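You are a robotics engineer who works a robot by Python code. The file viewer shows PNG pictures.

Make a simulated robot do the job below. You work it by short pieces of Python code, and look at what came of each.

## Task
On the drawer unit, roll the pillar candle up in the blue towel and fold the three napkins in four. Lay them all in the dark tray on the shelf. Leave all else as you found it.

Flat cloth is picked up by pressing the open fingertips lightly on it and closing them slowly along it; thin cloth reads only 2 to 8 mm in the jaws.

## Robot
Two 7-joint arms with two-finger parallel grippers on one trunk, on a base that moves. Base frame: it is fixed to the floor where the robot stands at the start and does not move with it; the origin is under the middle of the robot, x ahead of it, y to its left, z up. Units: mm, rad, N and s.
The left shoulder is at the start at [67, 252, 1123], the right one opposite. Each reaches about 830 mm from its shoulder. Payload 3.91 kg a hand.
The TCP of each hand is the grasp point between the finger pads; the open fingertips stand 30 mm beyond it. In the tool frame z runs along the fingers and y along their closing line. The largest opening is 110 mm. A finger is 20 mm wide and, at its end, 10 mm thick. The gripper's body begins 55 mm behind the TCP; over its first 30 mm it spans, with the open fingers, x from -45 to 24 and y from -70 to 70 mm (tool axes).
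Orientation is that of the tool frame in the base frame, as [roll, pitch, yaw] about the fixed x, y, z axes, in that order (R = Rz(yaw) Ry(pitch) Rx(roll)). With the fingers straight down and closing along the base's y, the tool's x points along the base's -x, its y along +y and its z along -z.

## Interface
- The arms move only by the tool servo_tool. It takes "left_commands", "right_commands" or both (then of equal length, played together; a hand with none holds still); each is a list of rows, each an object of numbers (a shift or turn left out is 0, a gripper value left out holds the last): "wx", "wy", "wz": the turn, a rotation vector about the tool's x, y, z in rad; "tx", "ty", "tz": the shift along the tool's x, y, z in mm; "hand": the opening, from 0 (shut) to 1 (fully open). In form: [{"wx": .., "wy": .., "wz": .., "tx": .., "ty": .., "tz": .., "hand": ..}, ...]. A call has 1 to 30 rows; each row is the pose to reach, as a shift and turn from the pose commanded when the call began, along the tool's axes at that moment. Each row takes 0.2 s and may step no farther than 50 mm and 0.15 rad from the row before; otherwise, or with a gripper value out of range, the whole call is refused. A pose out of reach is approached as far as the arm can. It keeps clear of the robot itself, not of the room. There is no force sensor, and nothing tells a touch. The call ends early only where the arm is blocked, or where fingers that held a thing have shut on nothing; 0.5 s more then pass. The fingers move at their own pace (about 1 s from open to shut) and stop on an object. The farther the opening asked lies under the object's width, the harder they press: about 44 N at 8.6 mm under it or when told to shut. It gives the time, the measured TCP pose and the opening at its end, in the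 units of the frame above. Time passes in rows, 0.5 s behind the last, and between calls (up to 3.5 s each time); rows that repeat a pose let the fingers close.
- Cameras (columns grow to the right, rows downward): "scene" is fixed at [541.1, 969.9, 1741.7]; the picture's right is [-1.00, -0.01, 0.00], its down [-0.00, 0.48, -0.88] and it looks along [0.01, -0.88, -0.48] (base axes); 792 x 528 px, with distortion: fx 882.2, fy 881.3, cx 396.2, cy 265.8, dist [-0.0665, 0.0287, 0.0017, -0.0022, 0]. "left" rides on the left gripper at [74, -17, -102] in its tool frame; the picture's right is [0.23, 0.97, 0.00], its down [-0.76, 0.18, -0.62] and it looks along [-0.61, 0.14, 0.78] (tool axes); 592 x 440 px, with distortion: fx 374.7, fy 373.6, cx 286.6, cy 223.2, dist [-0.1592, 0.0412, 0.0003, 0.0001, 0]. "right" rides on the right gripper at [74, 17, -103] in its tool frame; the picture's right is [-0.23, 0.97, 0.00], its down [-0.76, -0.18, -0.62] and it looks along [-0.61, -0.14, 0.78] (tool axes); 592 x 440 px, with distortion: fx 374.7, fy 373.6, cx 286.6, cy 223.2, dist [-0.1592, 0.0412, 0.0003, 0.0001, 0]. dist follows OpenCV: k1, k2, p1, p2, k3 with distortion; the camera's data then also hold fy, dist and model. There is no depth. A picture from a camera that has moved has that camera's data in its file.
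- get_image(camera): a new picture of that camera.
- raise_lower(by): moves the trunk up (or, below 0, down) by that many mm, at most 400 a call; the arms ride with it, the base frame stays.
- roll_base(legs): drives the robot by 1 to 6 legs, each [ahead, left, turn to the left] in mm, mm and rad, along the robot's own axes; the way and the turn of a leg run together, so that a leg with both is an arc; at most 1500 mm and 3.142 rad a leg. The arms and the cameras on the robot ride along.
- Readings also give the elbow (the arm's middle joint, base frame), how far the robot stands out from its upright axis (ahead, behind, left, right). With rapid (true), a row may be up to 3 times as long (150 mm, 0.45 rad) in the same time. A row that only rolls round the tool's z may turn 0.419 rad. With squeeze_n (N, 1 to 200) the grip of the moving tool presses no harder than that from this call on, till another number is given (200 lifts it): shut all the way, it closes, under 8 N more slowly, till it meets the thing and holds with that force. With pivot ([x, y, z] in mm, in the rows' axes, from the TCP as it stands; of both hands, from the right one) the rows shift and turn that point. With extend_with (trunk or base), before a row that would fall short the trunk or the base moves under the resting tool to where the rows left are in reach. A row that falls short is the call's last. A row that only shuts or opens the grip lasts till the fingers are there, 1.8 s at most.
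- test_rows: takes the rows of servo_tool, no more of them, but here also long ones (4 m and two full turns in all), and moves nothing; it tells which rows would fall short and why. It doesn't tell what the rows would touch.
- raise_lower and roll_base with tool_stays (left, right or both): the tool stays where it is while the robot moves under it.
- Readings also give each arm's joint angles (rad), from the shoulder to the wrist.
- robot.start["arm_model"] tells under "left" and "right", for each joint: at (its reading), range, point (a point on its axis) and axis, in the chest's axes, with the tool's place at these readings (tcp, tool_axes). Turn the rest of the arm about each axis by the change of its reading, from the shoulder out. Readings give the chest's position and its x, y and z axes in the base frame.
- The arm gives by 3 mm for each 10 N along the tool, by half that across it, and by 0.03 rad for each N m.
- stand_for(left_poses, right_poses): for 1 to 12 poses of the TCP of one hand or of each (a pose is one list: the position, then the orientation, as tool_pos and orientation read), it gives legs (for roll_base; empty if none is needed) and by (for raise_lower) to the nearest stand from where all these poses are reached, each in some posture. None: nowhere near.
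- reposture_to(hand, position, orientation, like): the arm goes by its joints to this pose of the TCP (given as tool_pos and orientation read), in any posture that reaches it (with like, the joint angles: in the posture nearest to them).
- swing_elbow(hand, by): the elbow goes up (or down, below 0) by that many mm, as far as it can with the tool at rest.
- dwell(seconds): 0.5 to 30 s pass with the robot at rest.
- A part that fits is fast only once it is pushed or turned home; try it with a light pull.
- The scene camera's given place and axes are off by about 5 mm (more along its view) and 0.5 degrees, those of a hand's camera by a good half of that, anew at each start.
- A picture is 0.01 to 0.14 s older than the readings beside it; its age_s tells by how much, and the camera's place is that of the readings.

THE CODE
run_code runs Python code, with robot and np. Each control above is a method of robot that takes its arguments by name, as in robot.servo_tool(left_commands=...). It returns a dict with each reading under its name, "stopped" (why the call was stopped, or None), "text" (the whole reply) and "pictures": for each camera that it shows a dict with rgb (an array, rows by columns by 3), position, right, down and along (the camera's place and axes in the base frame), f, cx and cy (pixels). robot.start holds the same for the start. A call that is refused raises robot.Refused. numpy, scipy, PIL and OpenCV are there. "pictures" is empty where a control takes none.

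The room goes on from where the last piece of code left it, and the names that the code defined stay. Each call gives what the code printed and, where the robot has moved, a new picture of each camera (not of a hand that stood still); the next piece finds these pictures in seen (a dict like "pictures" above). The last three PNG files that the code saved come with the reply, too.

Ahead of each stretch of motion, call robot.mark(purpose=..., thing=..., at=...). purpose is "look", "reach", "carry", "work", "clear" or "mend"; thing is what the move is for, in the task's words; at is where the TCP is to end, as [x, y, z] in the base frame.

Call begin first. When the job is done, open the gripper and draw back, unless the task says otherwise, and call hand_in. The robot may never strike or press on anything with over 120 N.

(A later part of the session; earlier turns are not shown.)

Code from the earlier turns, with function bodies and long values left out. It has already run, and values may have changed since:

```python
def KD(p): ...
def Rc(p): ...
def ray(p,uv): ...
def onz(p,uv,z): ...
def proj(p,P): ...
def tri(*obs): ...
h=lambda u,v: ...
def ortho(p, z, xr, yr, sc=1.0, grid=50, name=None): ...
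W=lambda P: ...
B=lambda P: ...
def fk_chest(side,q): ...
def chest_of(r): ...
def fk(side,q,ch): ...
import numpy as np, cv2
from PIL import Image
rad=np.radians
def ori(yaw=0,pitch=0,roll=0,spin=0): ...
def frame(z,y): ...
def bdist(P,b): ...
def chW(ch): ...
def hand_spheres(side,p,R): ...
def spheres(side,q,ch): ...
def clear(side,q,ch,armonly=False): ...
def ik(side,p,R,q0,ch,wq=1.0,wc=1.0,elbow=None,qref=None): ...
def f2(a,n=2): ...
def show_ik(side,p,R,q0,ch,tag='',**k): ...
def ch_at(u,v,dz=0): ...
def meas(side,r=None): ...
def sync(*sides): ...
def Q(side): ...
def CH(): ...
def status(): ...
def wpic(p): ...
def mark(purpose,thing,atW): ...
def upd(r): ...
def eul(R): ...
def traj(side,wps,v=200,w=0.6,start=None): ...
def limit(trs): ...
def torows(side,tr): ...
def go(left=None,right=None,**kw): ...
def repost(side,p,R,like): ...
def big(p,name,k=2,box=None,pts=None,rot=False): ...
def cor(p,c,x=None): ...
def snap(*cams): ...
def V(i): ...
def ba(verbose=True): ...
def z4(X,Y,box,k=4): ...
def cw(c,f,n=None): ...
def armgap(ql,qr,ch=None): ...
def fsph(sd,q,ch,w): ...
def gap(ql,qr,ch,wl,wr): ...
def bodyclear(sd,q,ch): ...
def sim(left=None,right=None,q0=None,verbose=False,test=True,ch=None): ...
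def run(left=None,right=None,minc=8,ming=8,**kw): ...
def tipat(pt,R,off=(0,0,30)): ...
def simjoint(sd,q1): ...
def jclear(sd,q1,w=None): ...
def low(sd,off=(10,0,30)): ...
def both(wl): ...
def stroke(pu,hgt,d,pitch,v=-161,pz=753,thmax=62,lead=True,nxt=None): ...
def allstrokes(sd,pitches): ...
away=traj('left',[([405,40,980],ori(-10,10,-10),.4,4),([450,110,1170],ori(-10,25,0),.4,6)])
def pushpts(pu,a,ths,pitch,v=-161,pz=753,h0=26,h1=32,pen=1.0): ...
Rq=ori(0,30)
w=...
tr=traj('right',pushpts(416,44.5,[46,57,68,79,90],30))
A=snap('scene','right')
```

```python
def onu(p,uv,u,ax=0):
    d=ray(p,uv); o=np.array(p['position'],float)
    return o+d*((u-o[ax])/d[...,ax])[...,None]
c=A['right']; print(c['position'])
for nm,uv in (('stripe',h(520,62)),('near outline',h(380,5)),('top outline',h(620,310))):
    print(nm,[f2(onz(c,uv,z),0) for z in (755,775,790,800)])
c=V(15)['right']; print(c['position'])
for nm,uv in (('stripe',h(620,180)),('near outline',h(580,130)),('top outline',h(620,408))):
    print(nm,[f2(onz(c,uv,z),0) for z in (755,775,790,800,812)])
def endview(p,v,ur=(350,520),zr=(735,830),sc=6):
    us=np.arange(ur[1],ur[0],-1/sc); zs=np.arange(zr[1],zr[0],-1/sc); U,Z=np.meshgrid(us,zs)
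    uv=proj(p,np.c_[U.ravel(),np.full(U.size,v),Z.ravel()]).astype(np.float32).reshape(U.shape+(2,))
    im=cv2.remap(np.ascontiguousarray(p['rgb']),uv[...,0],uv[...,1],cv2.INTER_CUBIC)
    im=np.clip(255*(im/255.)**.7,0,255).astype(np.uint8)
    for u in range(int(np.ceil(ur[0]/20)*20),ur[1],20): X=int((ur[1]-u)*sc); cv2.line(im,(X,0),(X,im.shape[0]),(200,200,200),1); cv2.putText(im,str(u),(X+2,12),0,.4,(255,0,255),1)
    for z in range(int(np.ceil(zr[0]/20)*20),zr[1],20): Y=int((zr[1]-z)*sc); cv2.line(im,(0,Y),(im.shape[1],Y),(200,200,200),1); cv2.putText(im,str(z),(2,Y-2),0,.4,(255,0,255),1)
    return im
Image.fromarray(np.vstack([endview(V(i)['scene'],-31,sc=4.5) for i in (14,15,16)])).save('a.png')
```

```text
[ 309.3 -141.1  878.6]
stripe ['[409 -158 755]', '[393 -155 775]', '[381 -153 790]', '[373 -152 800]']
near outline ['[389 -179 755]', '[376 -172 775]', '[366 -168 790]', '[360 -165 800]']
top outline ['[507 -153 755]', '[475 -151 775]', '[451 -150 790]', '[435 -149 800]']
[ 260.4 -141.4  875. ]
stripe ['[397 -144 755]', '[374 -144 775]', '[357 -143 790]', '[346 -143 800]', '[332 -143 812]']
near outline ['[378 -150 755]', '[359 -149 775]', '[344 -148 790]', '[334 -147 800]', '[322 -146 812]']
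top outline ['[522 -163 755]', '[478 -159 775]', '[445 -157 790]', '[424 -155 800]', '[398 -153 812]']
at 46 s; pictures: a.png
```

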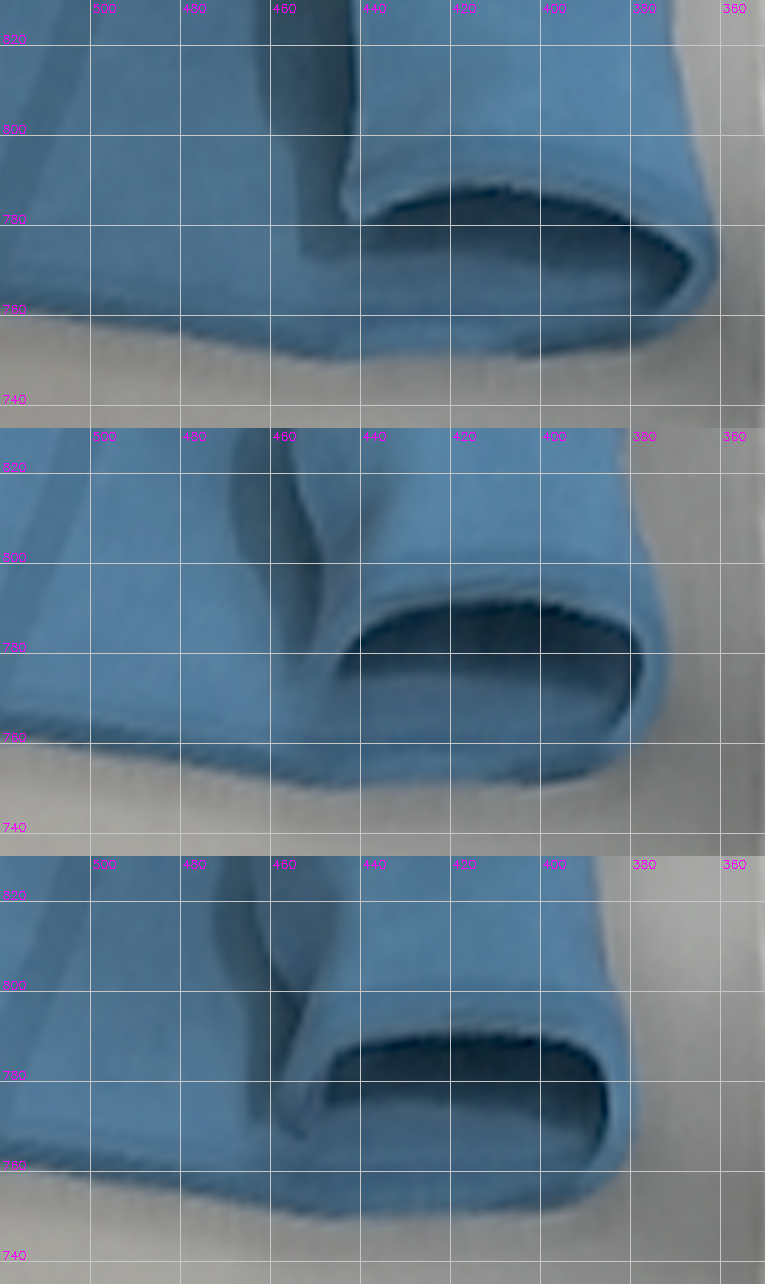

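```python
tr=traj('right',[(tipat([428.5,-161,792],Rq,(10,0,30)),Rq,1,2)])
mark('work','blue towel',tr[-1][0])
run(right=tr); print(low('right'))
A=snap('scene','right')
big(A['right'],'a.png',2); big(A['scene'],'c.png',6,(350,350,560,528));
```

```text
sim right 2 rows; end q [2.00 0.16 -1.96 2.02 -2.30 1.45 -1.12] el [396 -443 1093] err 0.0 margin (0.49, 4, 0) {'shelf': (76, 1)}
  arm gap (257, 0)
t 46.7 stopped None chest [46 -166 1132] pitch 28.0
  left [450.3 110.4 1169.2] z [0.42 -0.07 -0.91] y [0.17 0.98 -0.00] w 43.6 dcmd [0.3 0.4 -0.8] 0.002 q [2.60 1.08 -1.48 2.07 1.75 -1.65 0.85] el [220 365 1220] {}
  right [423.3 -161.0 825.1] z [0.50 -0.00 -0.87] y [0.00 1.00 -0.00] w 109.6 dcmd [1.2 -0.0 2.1] 0.001 q [2.00 0.16 -1.95 2.02 -2.29 1.45 -1.12] el [396 -443 1094] {}
[ 429.7 -161.   794.1]
pics # 17
at 47 s; pictures: scene, a.png, c.png
```

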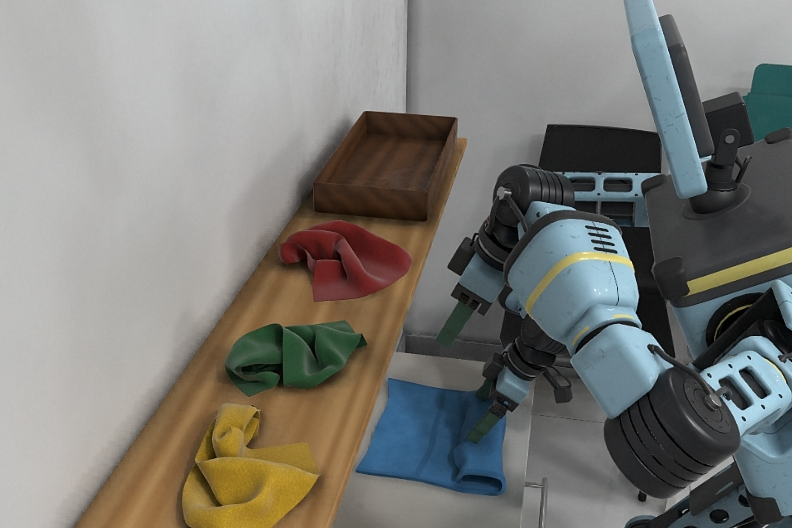

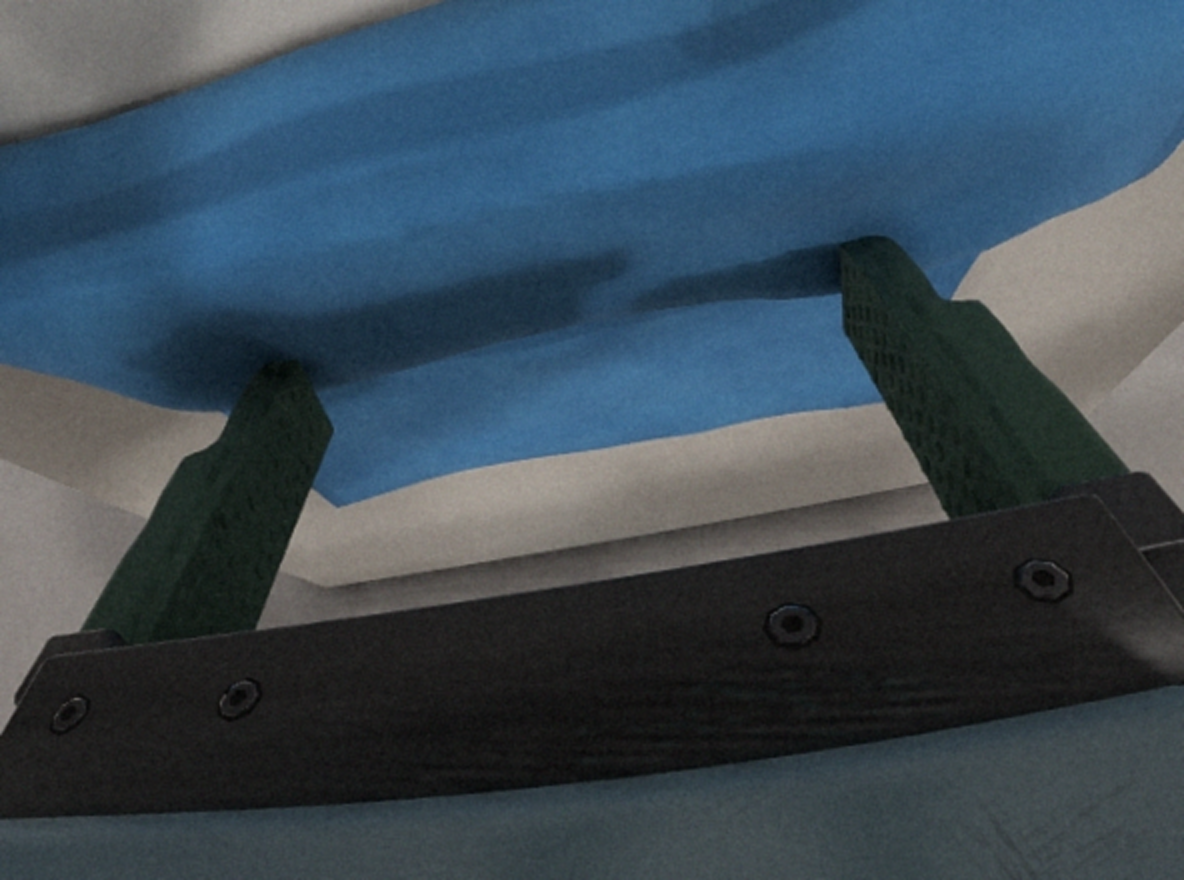

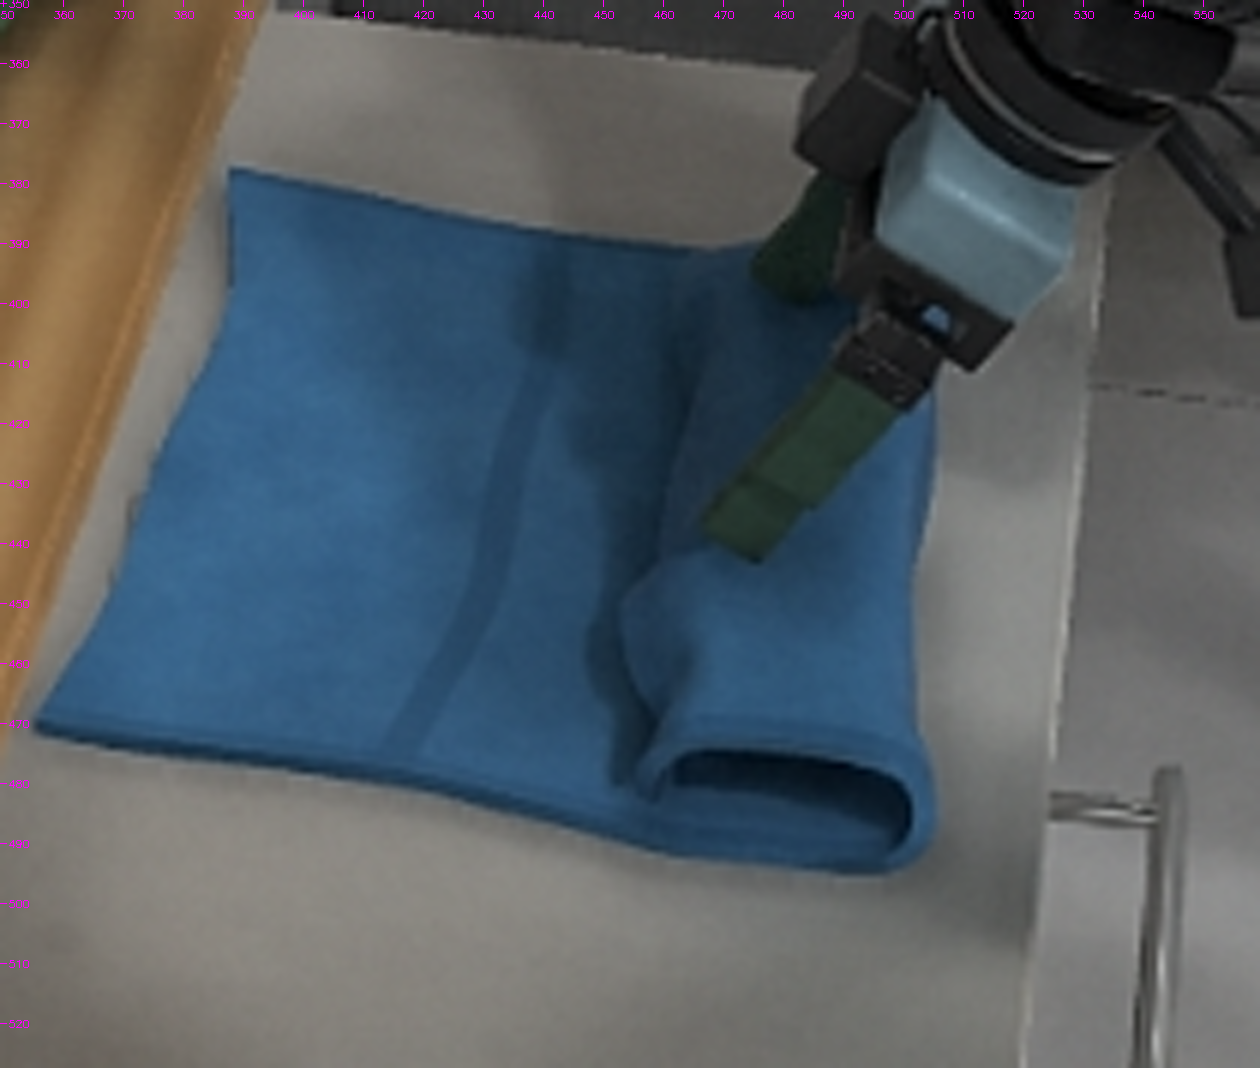

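```python
def arc(pu,pz,d,hgt,ths,pitch,v=-161):
    R=ori(0,pitch)
    return [(tipat([pu-d*np.cos(rad(t))+hgt*np.sin(rad(t)),v,pz+d*np.sin(rad(t))+hgt*np.cos(rad(t))],R,(10,0,30)),R,1,1) for t in ths]
tr=traj('right',arc(434,752,5,39.5,[8,16,24,32,40],30))
mark('work','blue towel',tr[-1][0])
run(right=tr); print(low('right'))
A=snap('scene','right')
big(A['right'],'a.png',2); big(A['scene'],'c.png',6,(350,350,560,528));
```

```text
sim right 5 rows; end q [2.00 0.17 -1.96 1.93 -2.29 1.39 -1.19] el [395 -446 1091] err 0.0 margin (0.51, 4, 0) {'shelf': (76, 0)}
  arm gap (252, 4)
t 48.0 stopped None chest [46 -167 1132] pitch 28.0
  left [450.5 110.3 1169.1] z [0.42 -0.07 -0.91] y [0.17 0.98 -0.00] w 43.6 dcmd [0.5 0.3 -0.9] 0.002 q [2.60 1.08 -1.48 2.07 1.75 -1.65 0.85] el [220 365 1220] {}
  right [450.1 -160.2 819.4] z [0.50 0.00 -0.86] y [-0.00 1.00 0.00] w 109.6 dcmd [0.9 0.8 2.9] 0.003 q [2.00 0.17 -1.95 1.94 -2.29 1.40 -1.19] el [396 -446 1093] {}
[ 456.6 -160.2  788.4]
pics # 18
at 48 s; pictures: scene, right, a.png, c.png
```

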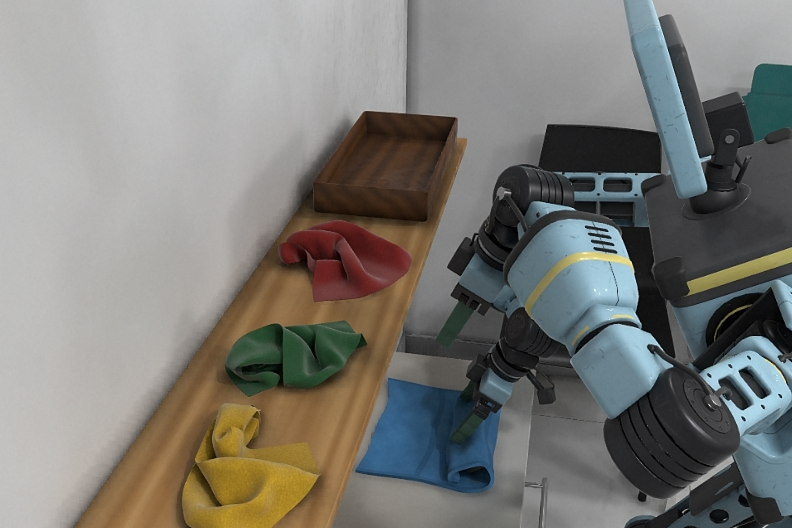

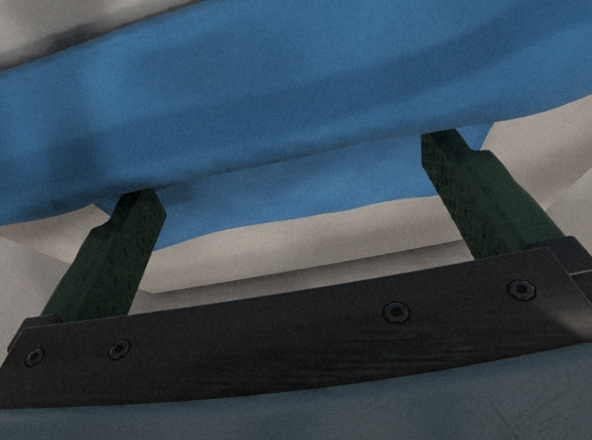

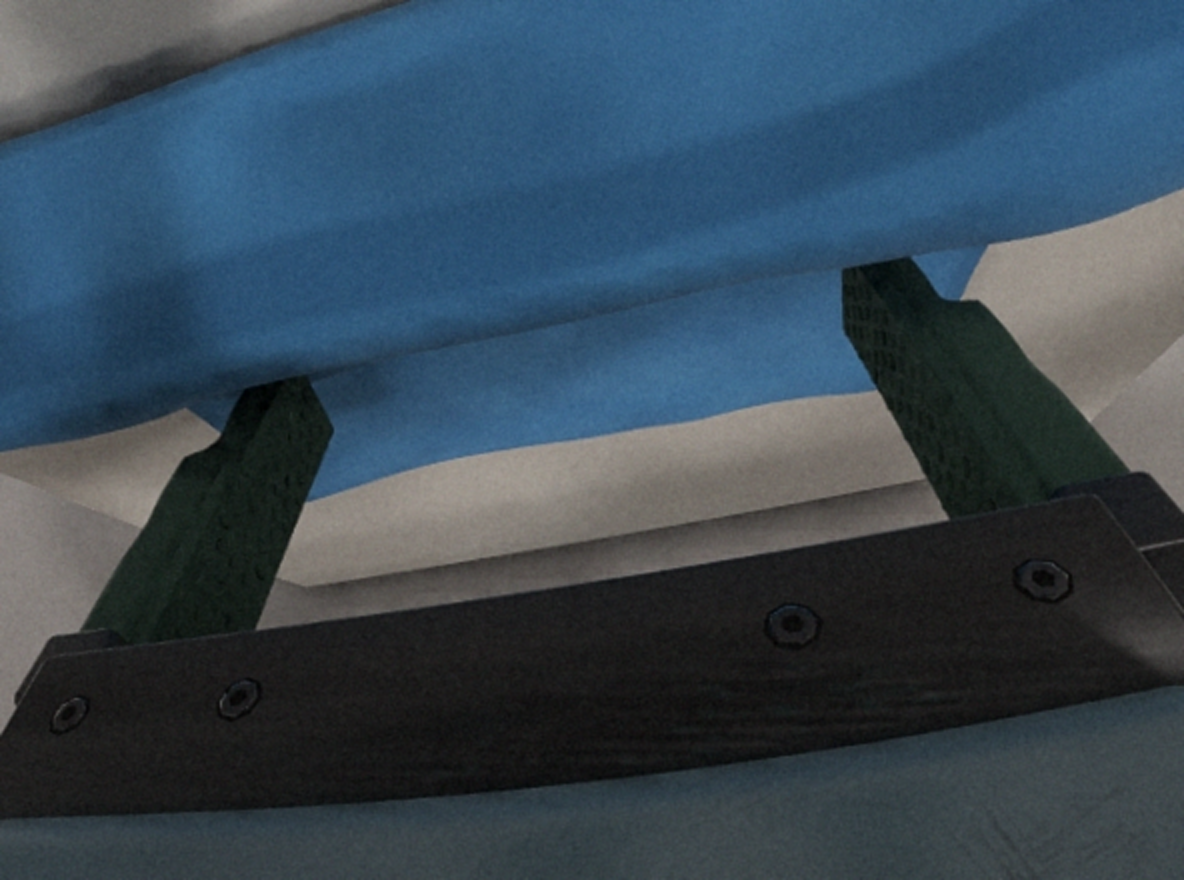

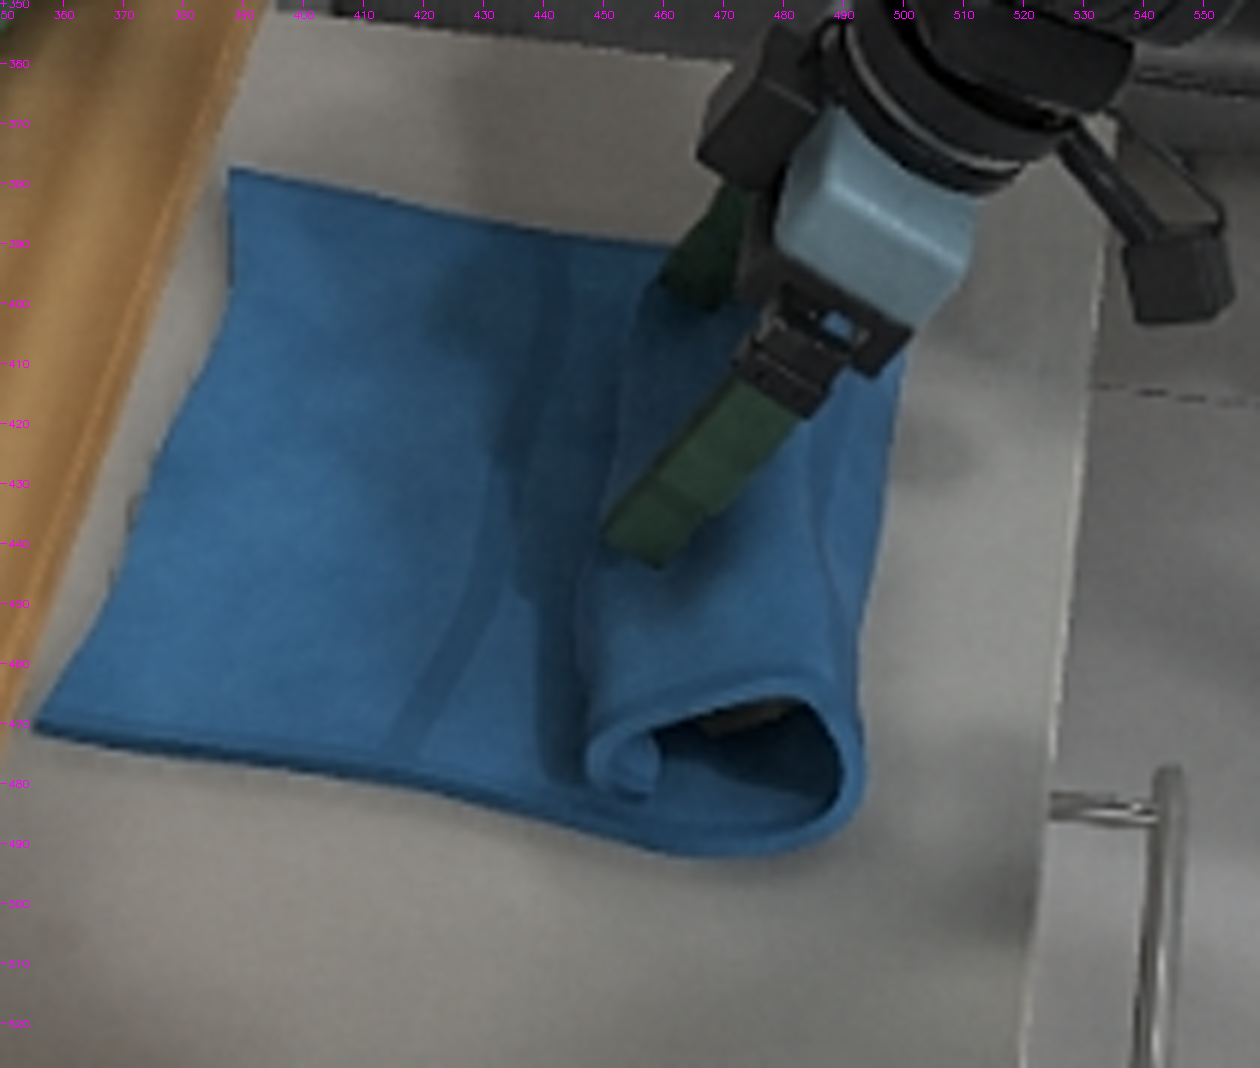

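```python
T=lambda u,z,R=Rq: tipat([u,-161,z],R,(10,0,30))
tr=traj('right',arc(434,752,5,40,[49,58,67],30)+[(T(480,778),Rq,1,1),(T(490,790),Rq,1,1),(T(486,806),Rq,1,1),(T(472,812),Rq,1,1)])
mark('work','blue towel',tr[-1][0])
run(right=tr); print(low('right'))
A=snap('scene','right')
big(A['right'],'a.png',2); big(A['scene'],'c.png',6,(350,350,560,528));
```

```text
sim right 7 rows; end q [2.05 0.18 -1.92 1.92 -2.23 1.38 -1.25] el [396 -451 1109] err 0.0 margin (0.55, 5, 2) {'shelf': (66, 4)}
  arm gap (233, 5)
t 49.9 stopped None chest [46 -166 1132] pitch 28.0
  left [450.4 110.4 1169.2] z [0.42 -0.07 -0.91] y [0.17 0.98 -0.00] w 43.6 dcmd [0.4 0.4 -0.8] 0.002 q [2.60 1.08 -1.48 2.07 1.75 -1.65 0.85] el [220 365 1220] {}
  right [466.2 -160.9 843.2] z [0.50 -0.00 -0.87] y [0.00 1.00 -0.00] w 109.6 dcmd [0.5 0.1 0.2] 0.004 q [2.05 0.18 -1.92 1.92 -2.22 1.38 -1.25] el [396 -452 1109] {}
[ 472.4 -160.9  812.2]
pics # 19
at 50 s; pictures: scene, right, a.png, c.png
```

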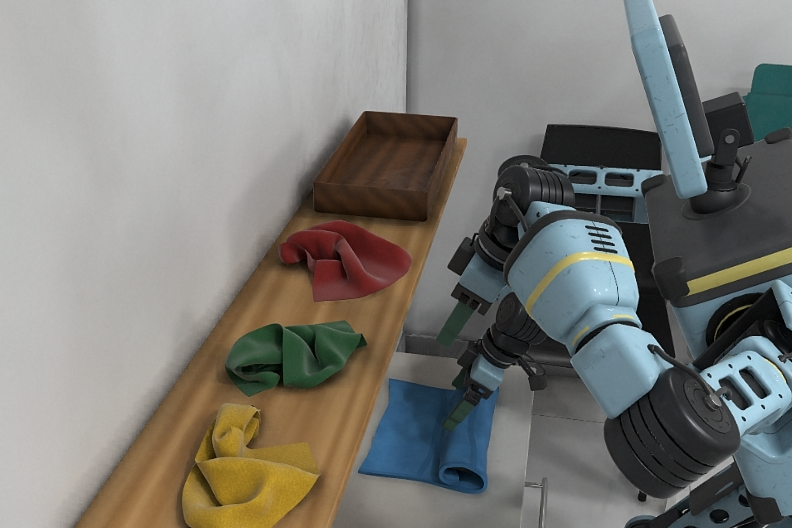

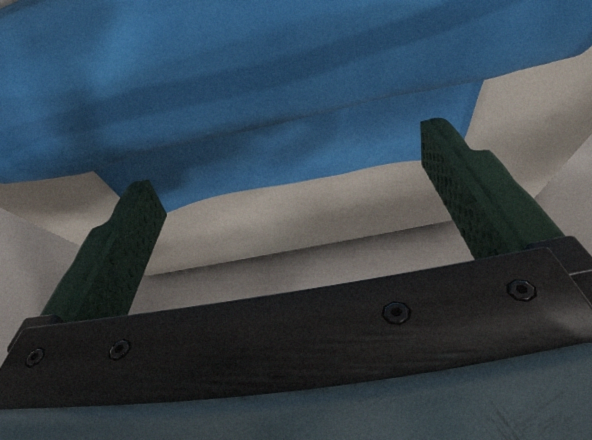

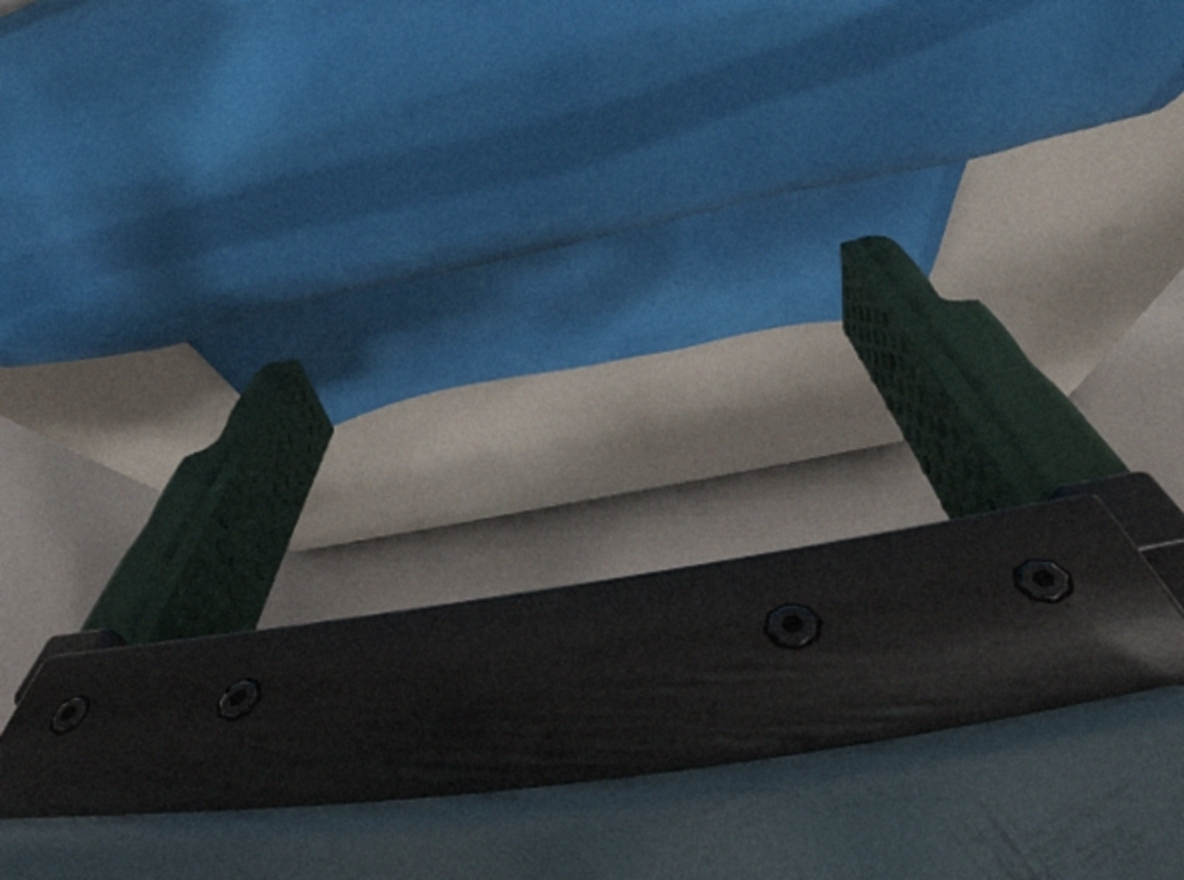

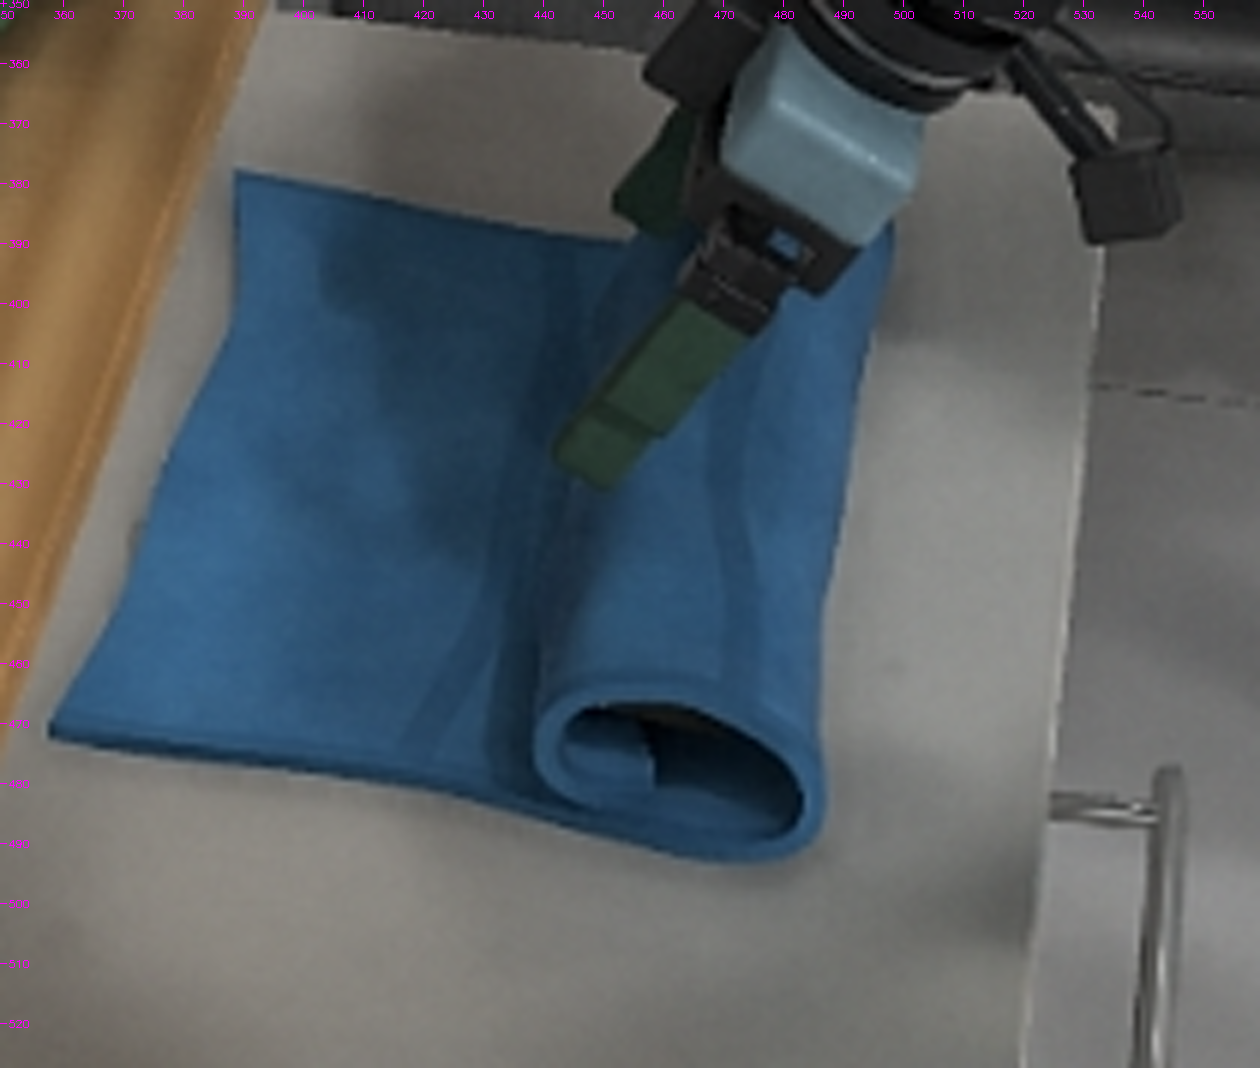

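```python
c=A['right']
for nm,uv in (('top outline',h(600,236)),('l',h(860,178)),('r',h(300,305))):
    print(nm,[f2(onz(c,uv,z),0) for z in (790,795,800,805)])
c=V(17)['right']
for nm,uv in (('prev top outline',h(620,318)),):
    print(nm,[f2(onz(c,uv,z),0) for z in (790,795,800,805)])
Image.fromarray(np.vstack([endview(V(i)['scene'],-31,ur=(380,550),sc=4.5) for i in (18,19)]+[endview(V(19)['scene'],-72,ur=(380,550),zr=(720,815),sc=4.5)])).save('a.png')
```

```text
top outline ['[486 -151 790]', '[480 -150 795]', '[473 -150 800]', '[467 -150 805]']
l ['[484 -93 790]', '[478 -95 795]', '[471 -98 800]', '[465 -100 805]']
r ['[486 -224 790]', '[479 -220 795]', '[473 -216 800]', '[466 -212 805]']
prev top outline ['[450 -150 790]', '[442 -149 795]', '[434 -149 800]', '[425 -148 805]']
at 50 s; pictures: a.png
```

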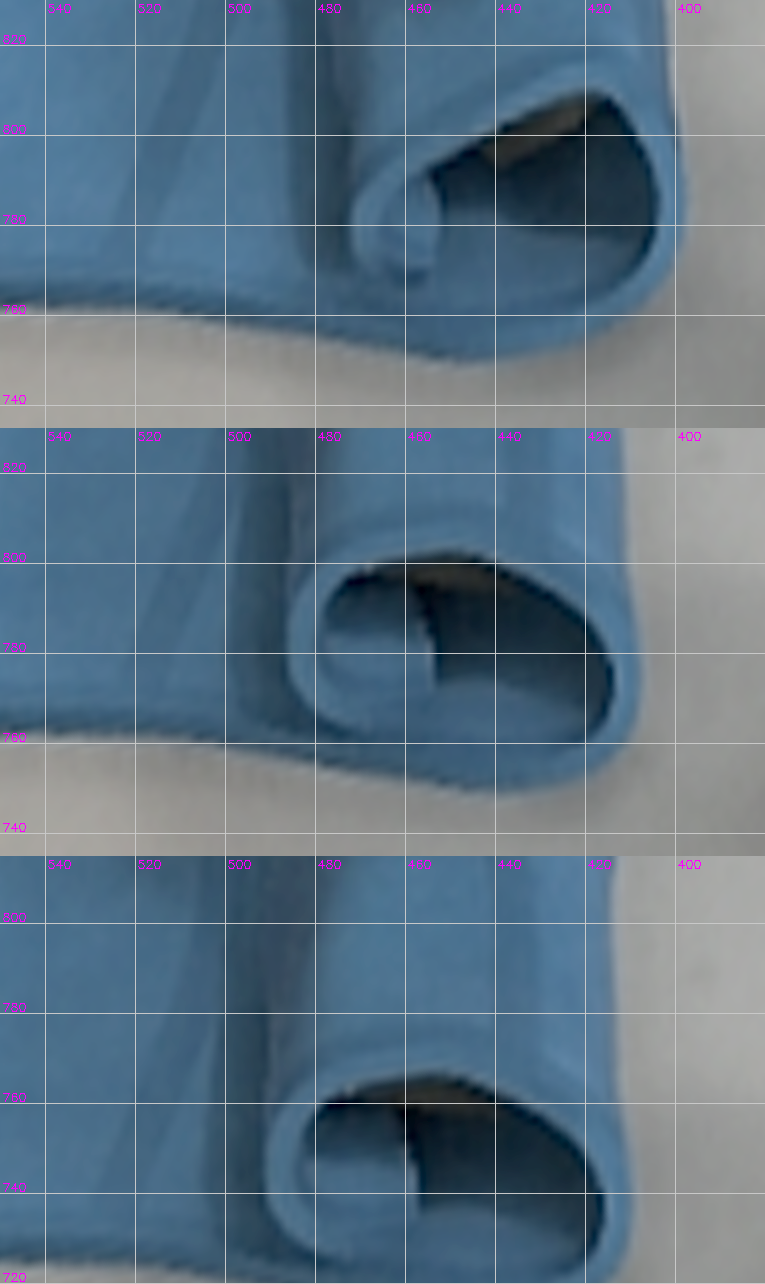

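```python
def tumble(uc,zg,d,pitch,hgt=42,nxt=40,zn=None):
    R=ori(0,pitch); T=lambda u,z: tipat([u,-161,z],R,(10,0,30))
    mark('work','blue towel',T(uc+nxt,zg+14))
    z=zg-2.5
    run(right=traj('right',[(T(uc,zg+4),R,1,1),(T(uc,z),R,1,1)]))
    for k in range(2):
        l=low('right'); print('low',l,'give',round(l[2]-z,1))
        if l[2]-z>1.3: break
        z=l[2]-3.2; go(right=traj('right',[(T(uc,z),R,1,1)]))
    l=low('right'); print('contact',l)
    if l[2]-z<1.0: raise RuntimeError('no contact')
    pu,pz=uc+d,l[2]-hgt
    w=arc(pu,pz,d,hgt-2.3,[9,19,29,39,49,58,67],pitch)
    zn=zn or l[2]+16
    w+=[(T(pu+hgt+4,pz+26),R,1,1),(T(pu+hgt+14,pz+38),R,1,1),(T(pu+hgt+10,zn-5),R,1,1),(T(uc+nxt,zn),R,1,1)]
    run(right=traj('right',w))
tumble(464,798,9,30)
A=snap('scene','right')
big(A['right'],'a.png',2); big(A['scene'],'c.png',6,(350,350,560,528));
```

```text
sim right 2 rows; end q [2.02 0.18 -1.94 1.92 -2.27 1.38 -1.22] el [396 -449 1098] err 0.0 margin (0.58, 2, 1) {'shelf': (77, 1)}
  arm gap (241, 0)
t 50.8 stopped None chest [46 -166 1132] pitch 28.0
  left [450.3 110.3 1169.2] z [0.42 -0.07 -0.91] y [0.17 0.98 -0.00] w 43.6 dcmd [0.3 0.3 -0.8] 0.002 q [2.60 1.08 -1.48 2.07 1.75 -1.65 0.85] el [220 365 1220] {}
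  right [458.2 -160.2 828.9] z [0.50 -0.00 -0.87] y [-0.00 1.00 -0.00] w 109.6 dcmd [0.5 0.8 2.4] 0.002 q [2.02 0.17 -1.94 1.92 -2.27 1.39 -1.22] el [396 -448 1099] {}
low [ 464.5 -160.3  797.9] give 2.4
contact [ 464.5 -160.3  797.9]
sim right 11 rows; end q [2.05 0.19 -1.91 1.82 -2.20 1.33 -1.34] el [396 -452 1111] err 0.0 margin (0.57, 2, 6) {'shelf': (42, 8)}
  arm gap (225, 9)
t 53.3 stopped None chest [46 -166 1132] pitch 28.0
  left [450.1 110.4 1169.1] z [0.42 -0.07 -0.91] y [0.17 0.98 -0.00] w 43.6 dcmd [0.1 0.4 -0.9] 0.002 q [2.60 1.08 -1.48 2.07 1.75 -1.65 0.85] el [220 365 1220] {}
  right [497.7 -161.3 845.4] z [0.50 -0.00 -0.87] y [0.00 1.00 -0.00] w 109.6 dcmd [0.0 -0.3 0.5] 0.002 q [2.05 0.19 -1.90 1.82 -2.20 1.33 -1.34] el [396 -453 1110] {'shelf': 56}
pics # 20
at 53 s; pictures: scene, right, a.png, c.png
```

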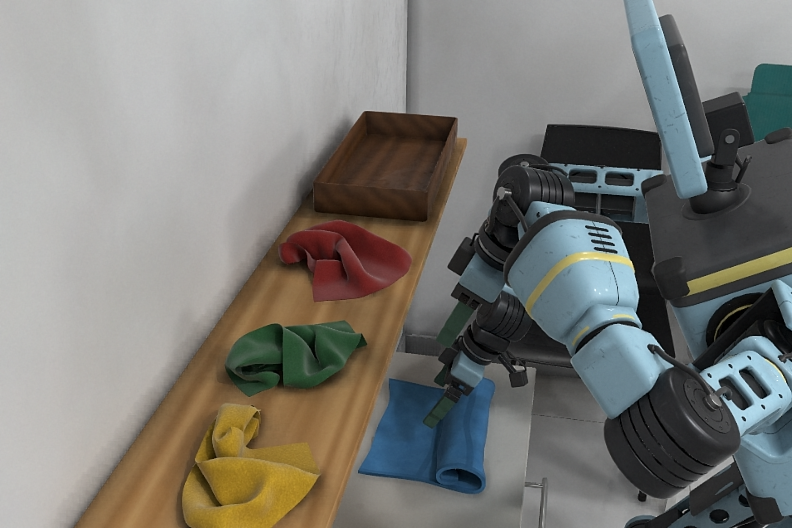

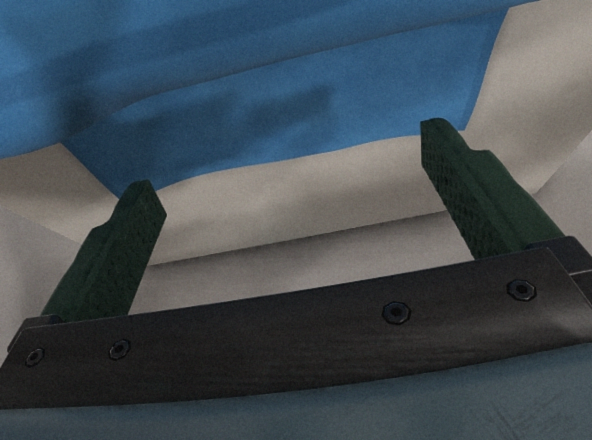

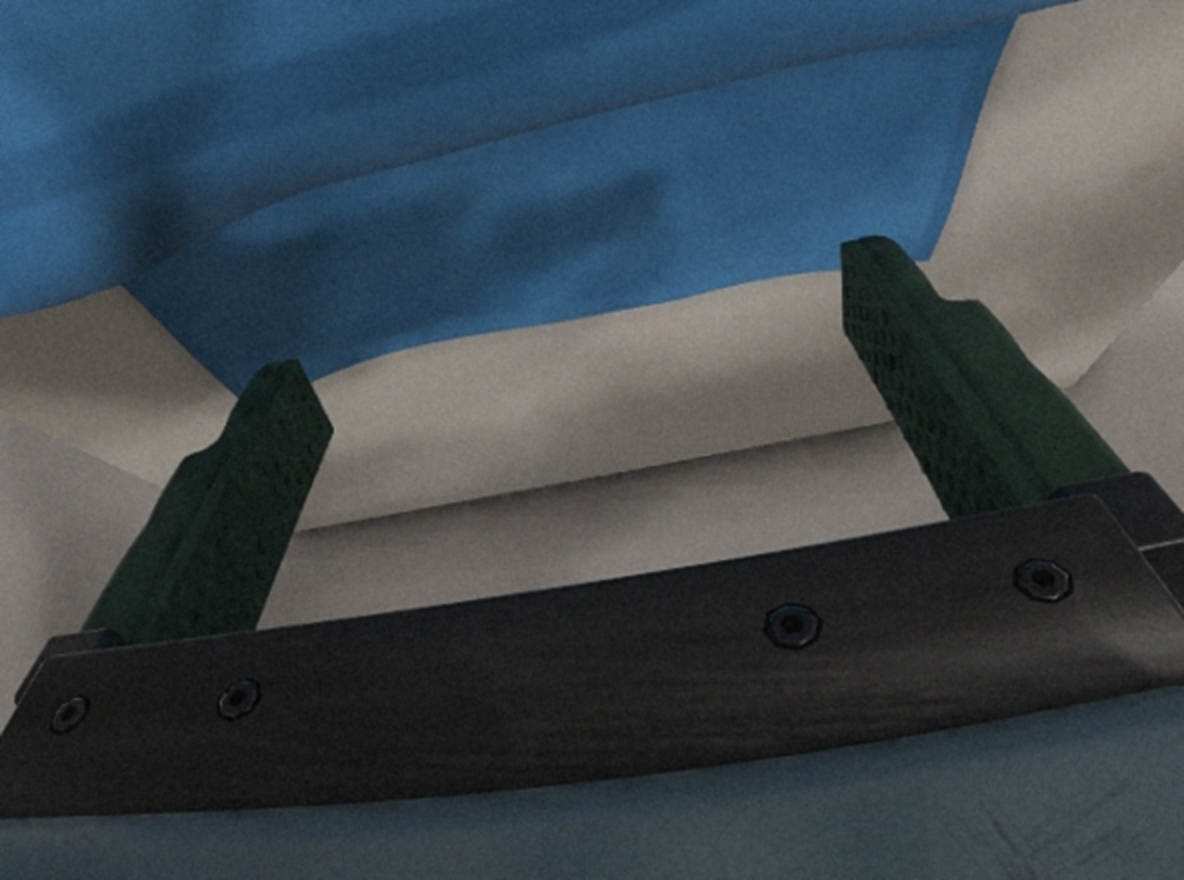

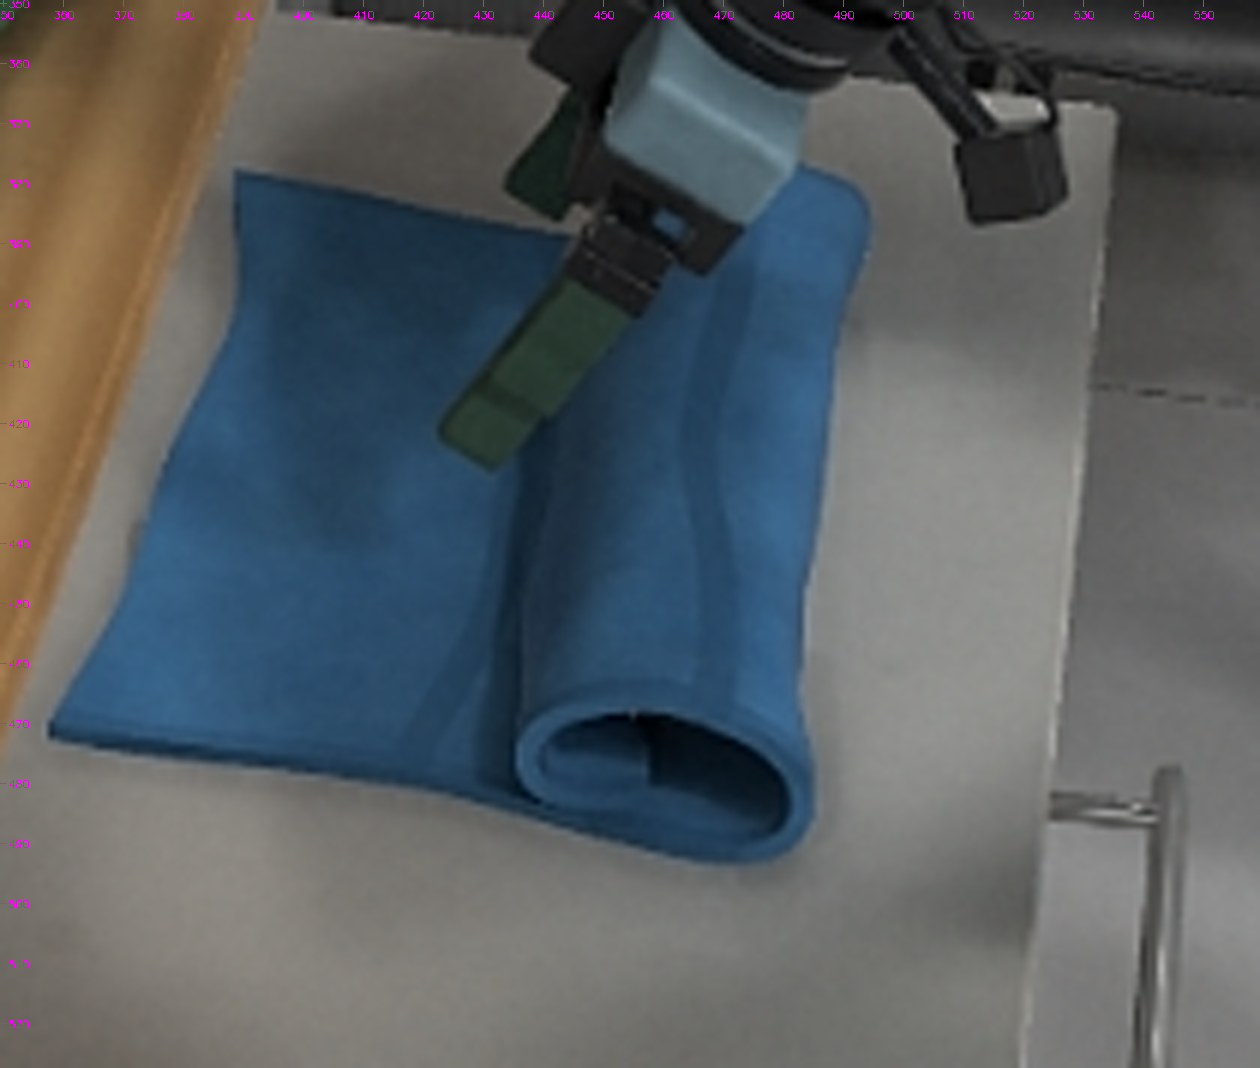

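```python
c=A['right']
for nm,uv in (('top outline',h(600,112)),('l',h(860,46)),('r',h(320,186))):
    print(nm,[f2(onz(c,uv,z),0) for z in (790,795,800,805)])
Image.fromarray(np.vstack([endview(V(i)['scene'],-31,ur=(380,550),sc=4.5) for i in (19,20)])).save('a.png')
```

```text
top outline ['[484 -145 790]', '[479 -145 795]', '[475 -145 800]', '[470 -145 805]']
l ['[481 -97 790]', '[477 -99 795]', '[472 -102 800]', '[467 -104 805]']
r ['[485 -202 790]', '[480 -199 795]', '[475 -196 800]', '[470 -193 805]']
at 53 s; pictures: a.png
```

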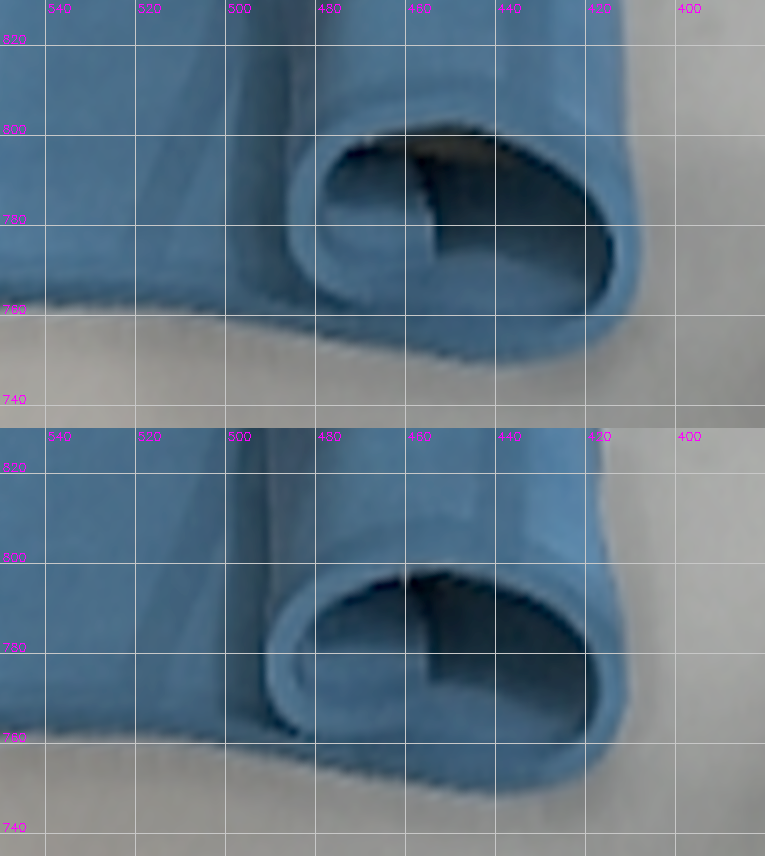

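```python
T=lambda u,z,R=Rq: tipat([u,-161,z],R,(10,0,30))
w=[(T(456,810),Rq,1,2),(T(453,800),Rq,1,1),(T(454,793.5),Rq,1,1),(T(461,793.7),Rq,1,1)]+arc(474,756,6,38,[0,9,18,27,36],30)
tr=traj('right',w)
mark('mend','blue towel',tr[-1][0])
run(right=tr); print(low('right'))
A=snap('scene','right')
big(A['right'],'a.png',2); big(A['scene'],'c.png',6,(350,350,560,528));
```

```text
sim right 10 rows; end q [2.01 0.18 -1.94 1.83 -2.26 1.33 -1.29] el [395 -449 1096] err 0.0 margin (0.55, 4, 1) {'shelf': (65, 9)}
  arm gap (233, 0)
t 55.6 stopped None chest [46 -166 1131] pitch 28.1
  left [450.1 110.6 1169.1] z [0.42 -0.07 -0.91] y [0.17 0.98 -0.00] w 43.6 dcmd [0.1 0.6 -0.9] 0.002 q [2.61 1.08 -1.48 2.07 1.75 -1.65 0.85] el [220 365 1220] {}
  right [485.0 -160.1 824.3] z [0.50 -0.00 -0.86] y [-0.00 1.00 -0.00] w 109.6 dcmd [-0.2 0.9 3.0] 0.004 q [2.03 0.17 -1.95 1.84 -2.24 1.33 -1.28] el [396 -447 1100] {}
[ 491.4 -160.2  793.3]
pics # 21
at 56 s; pictures: scene, right, a.png, c.png
```

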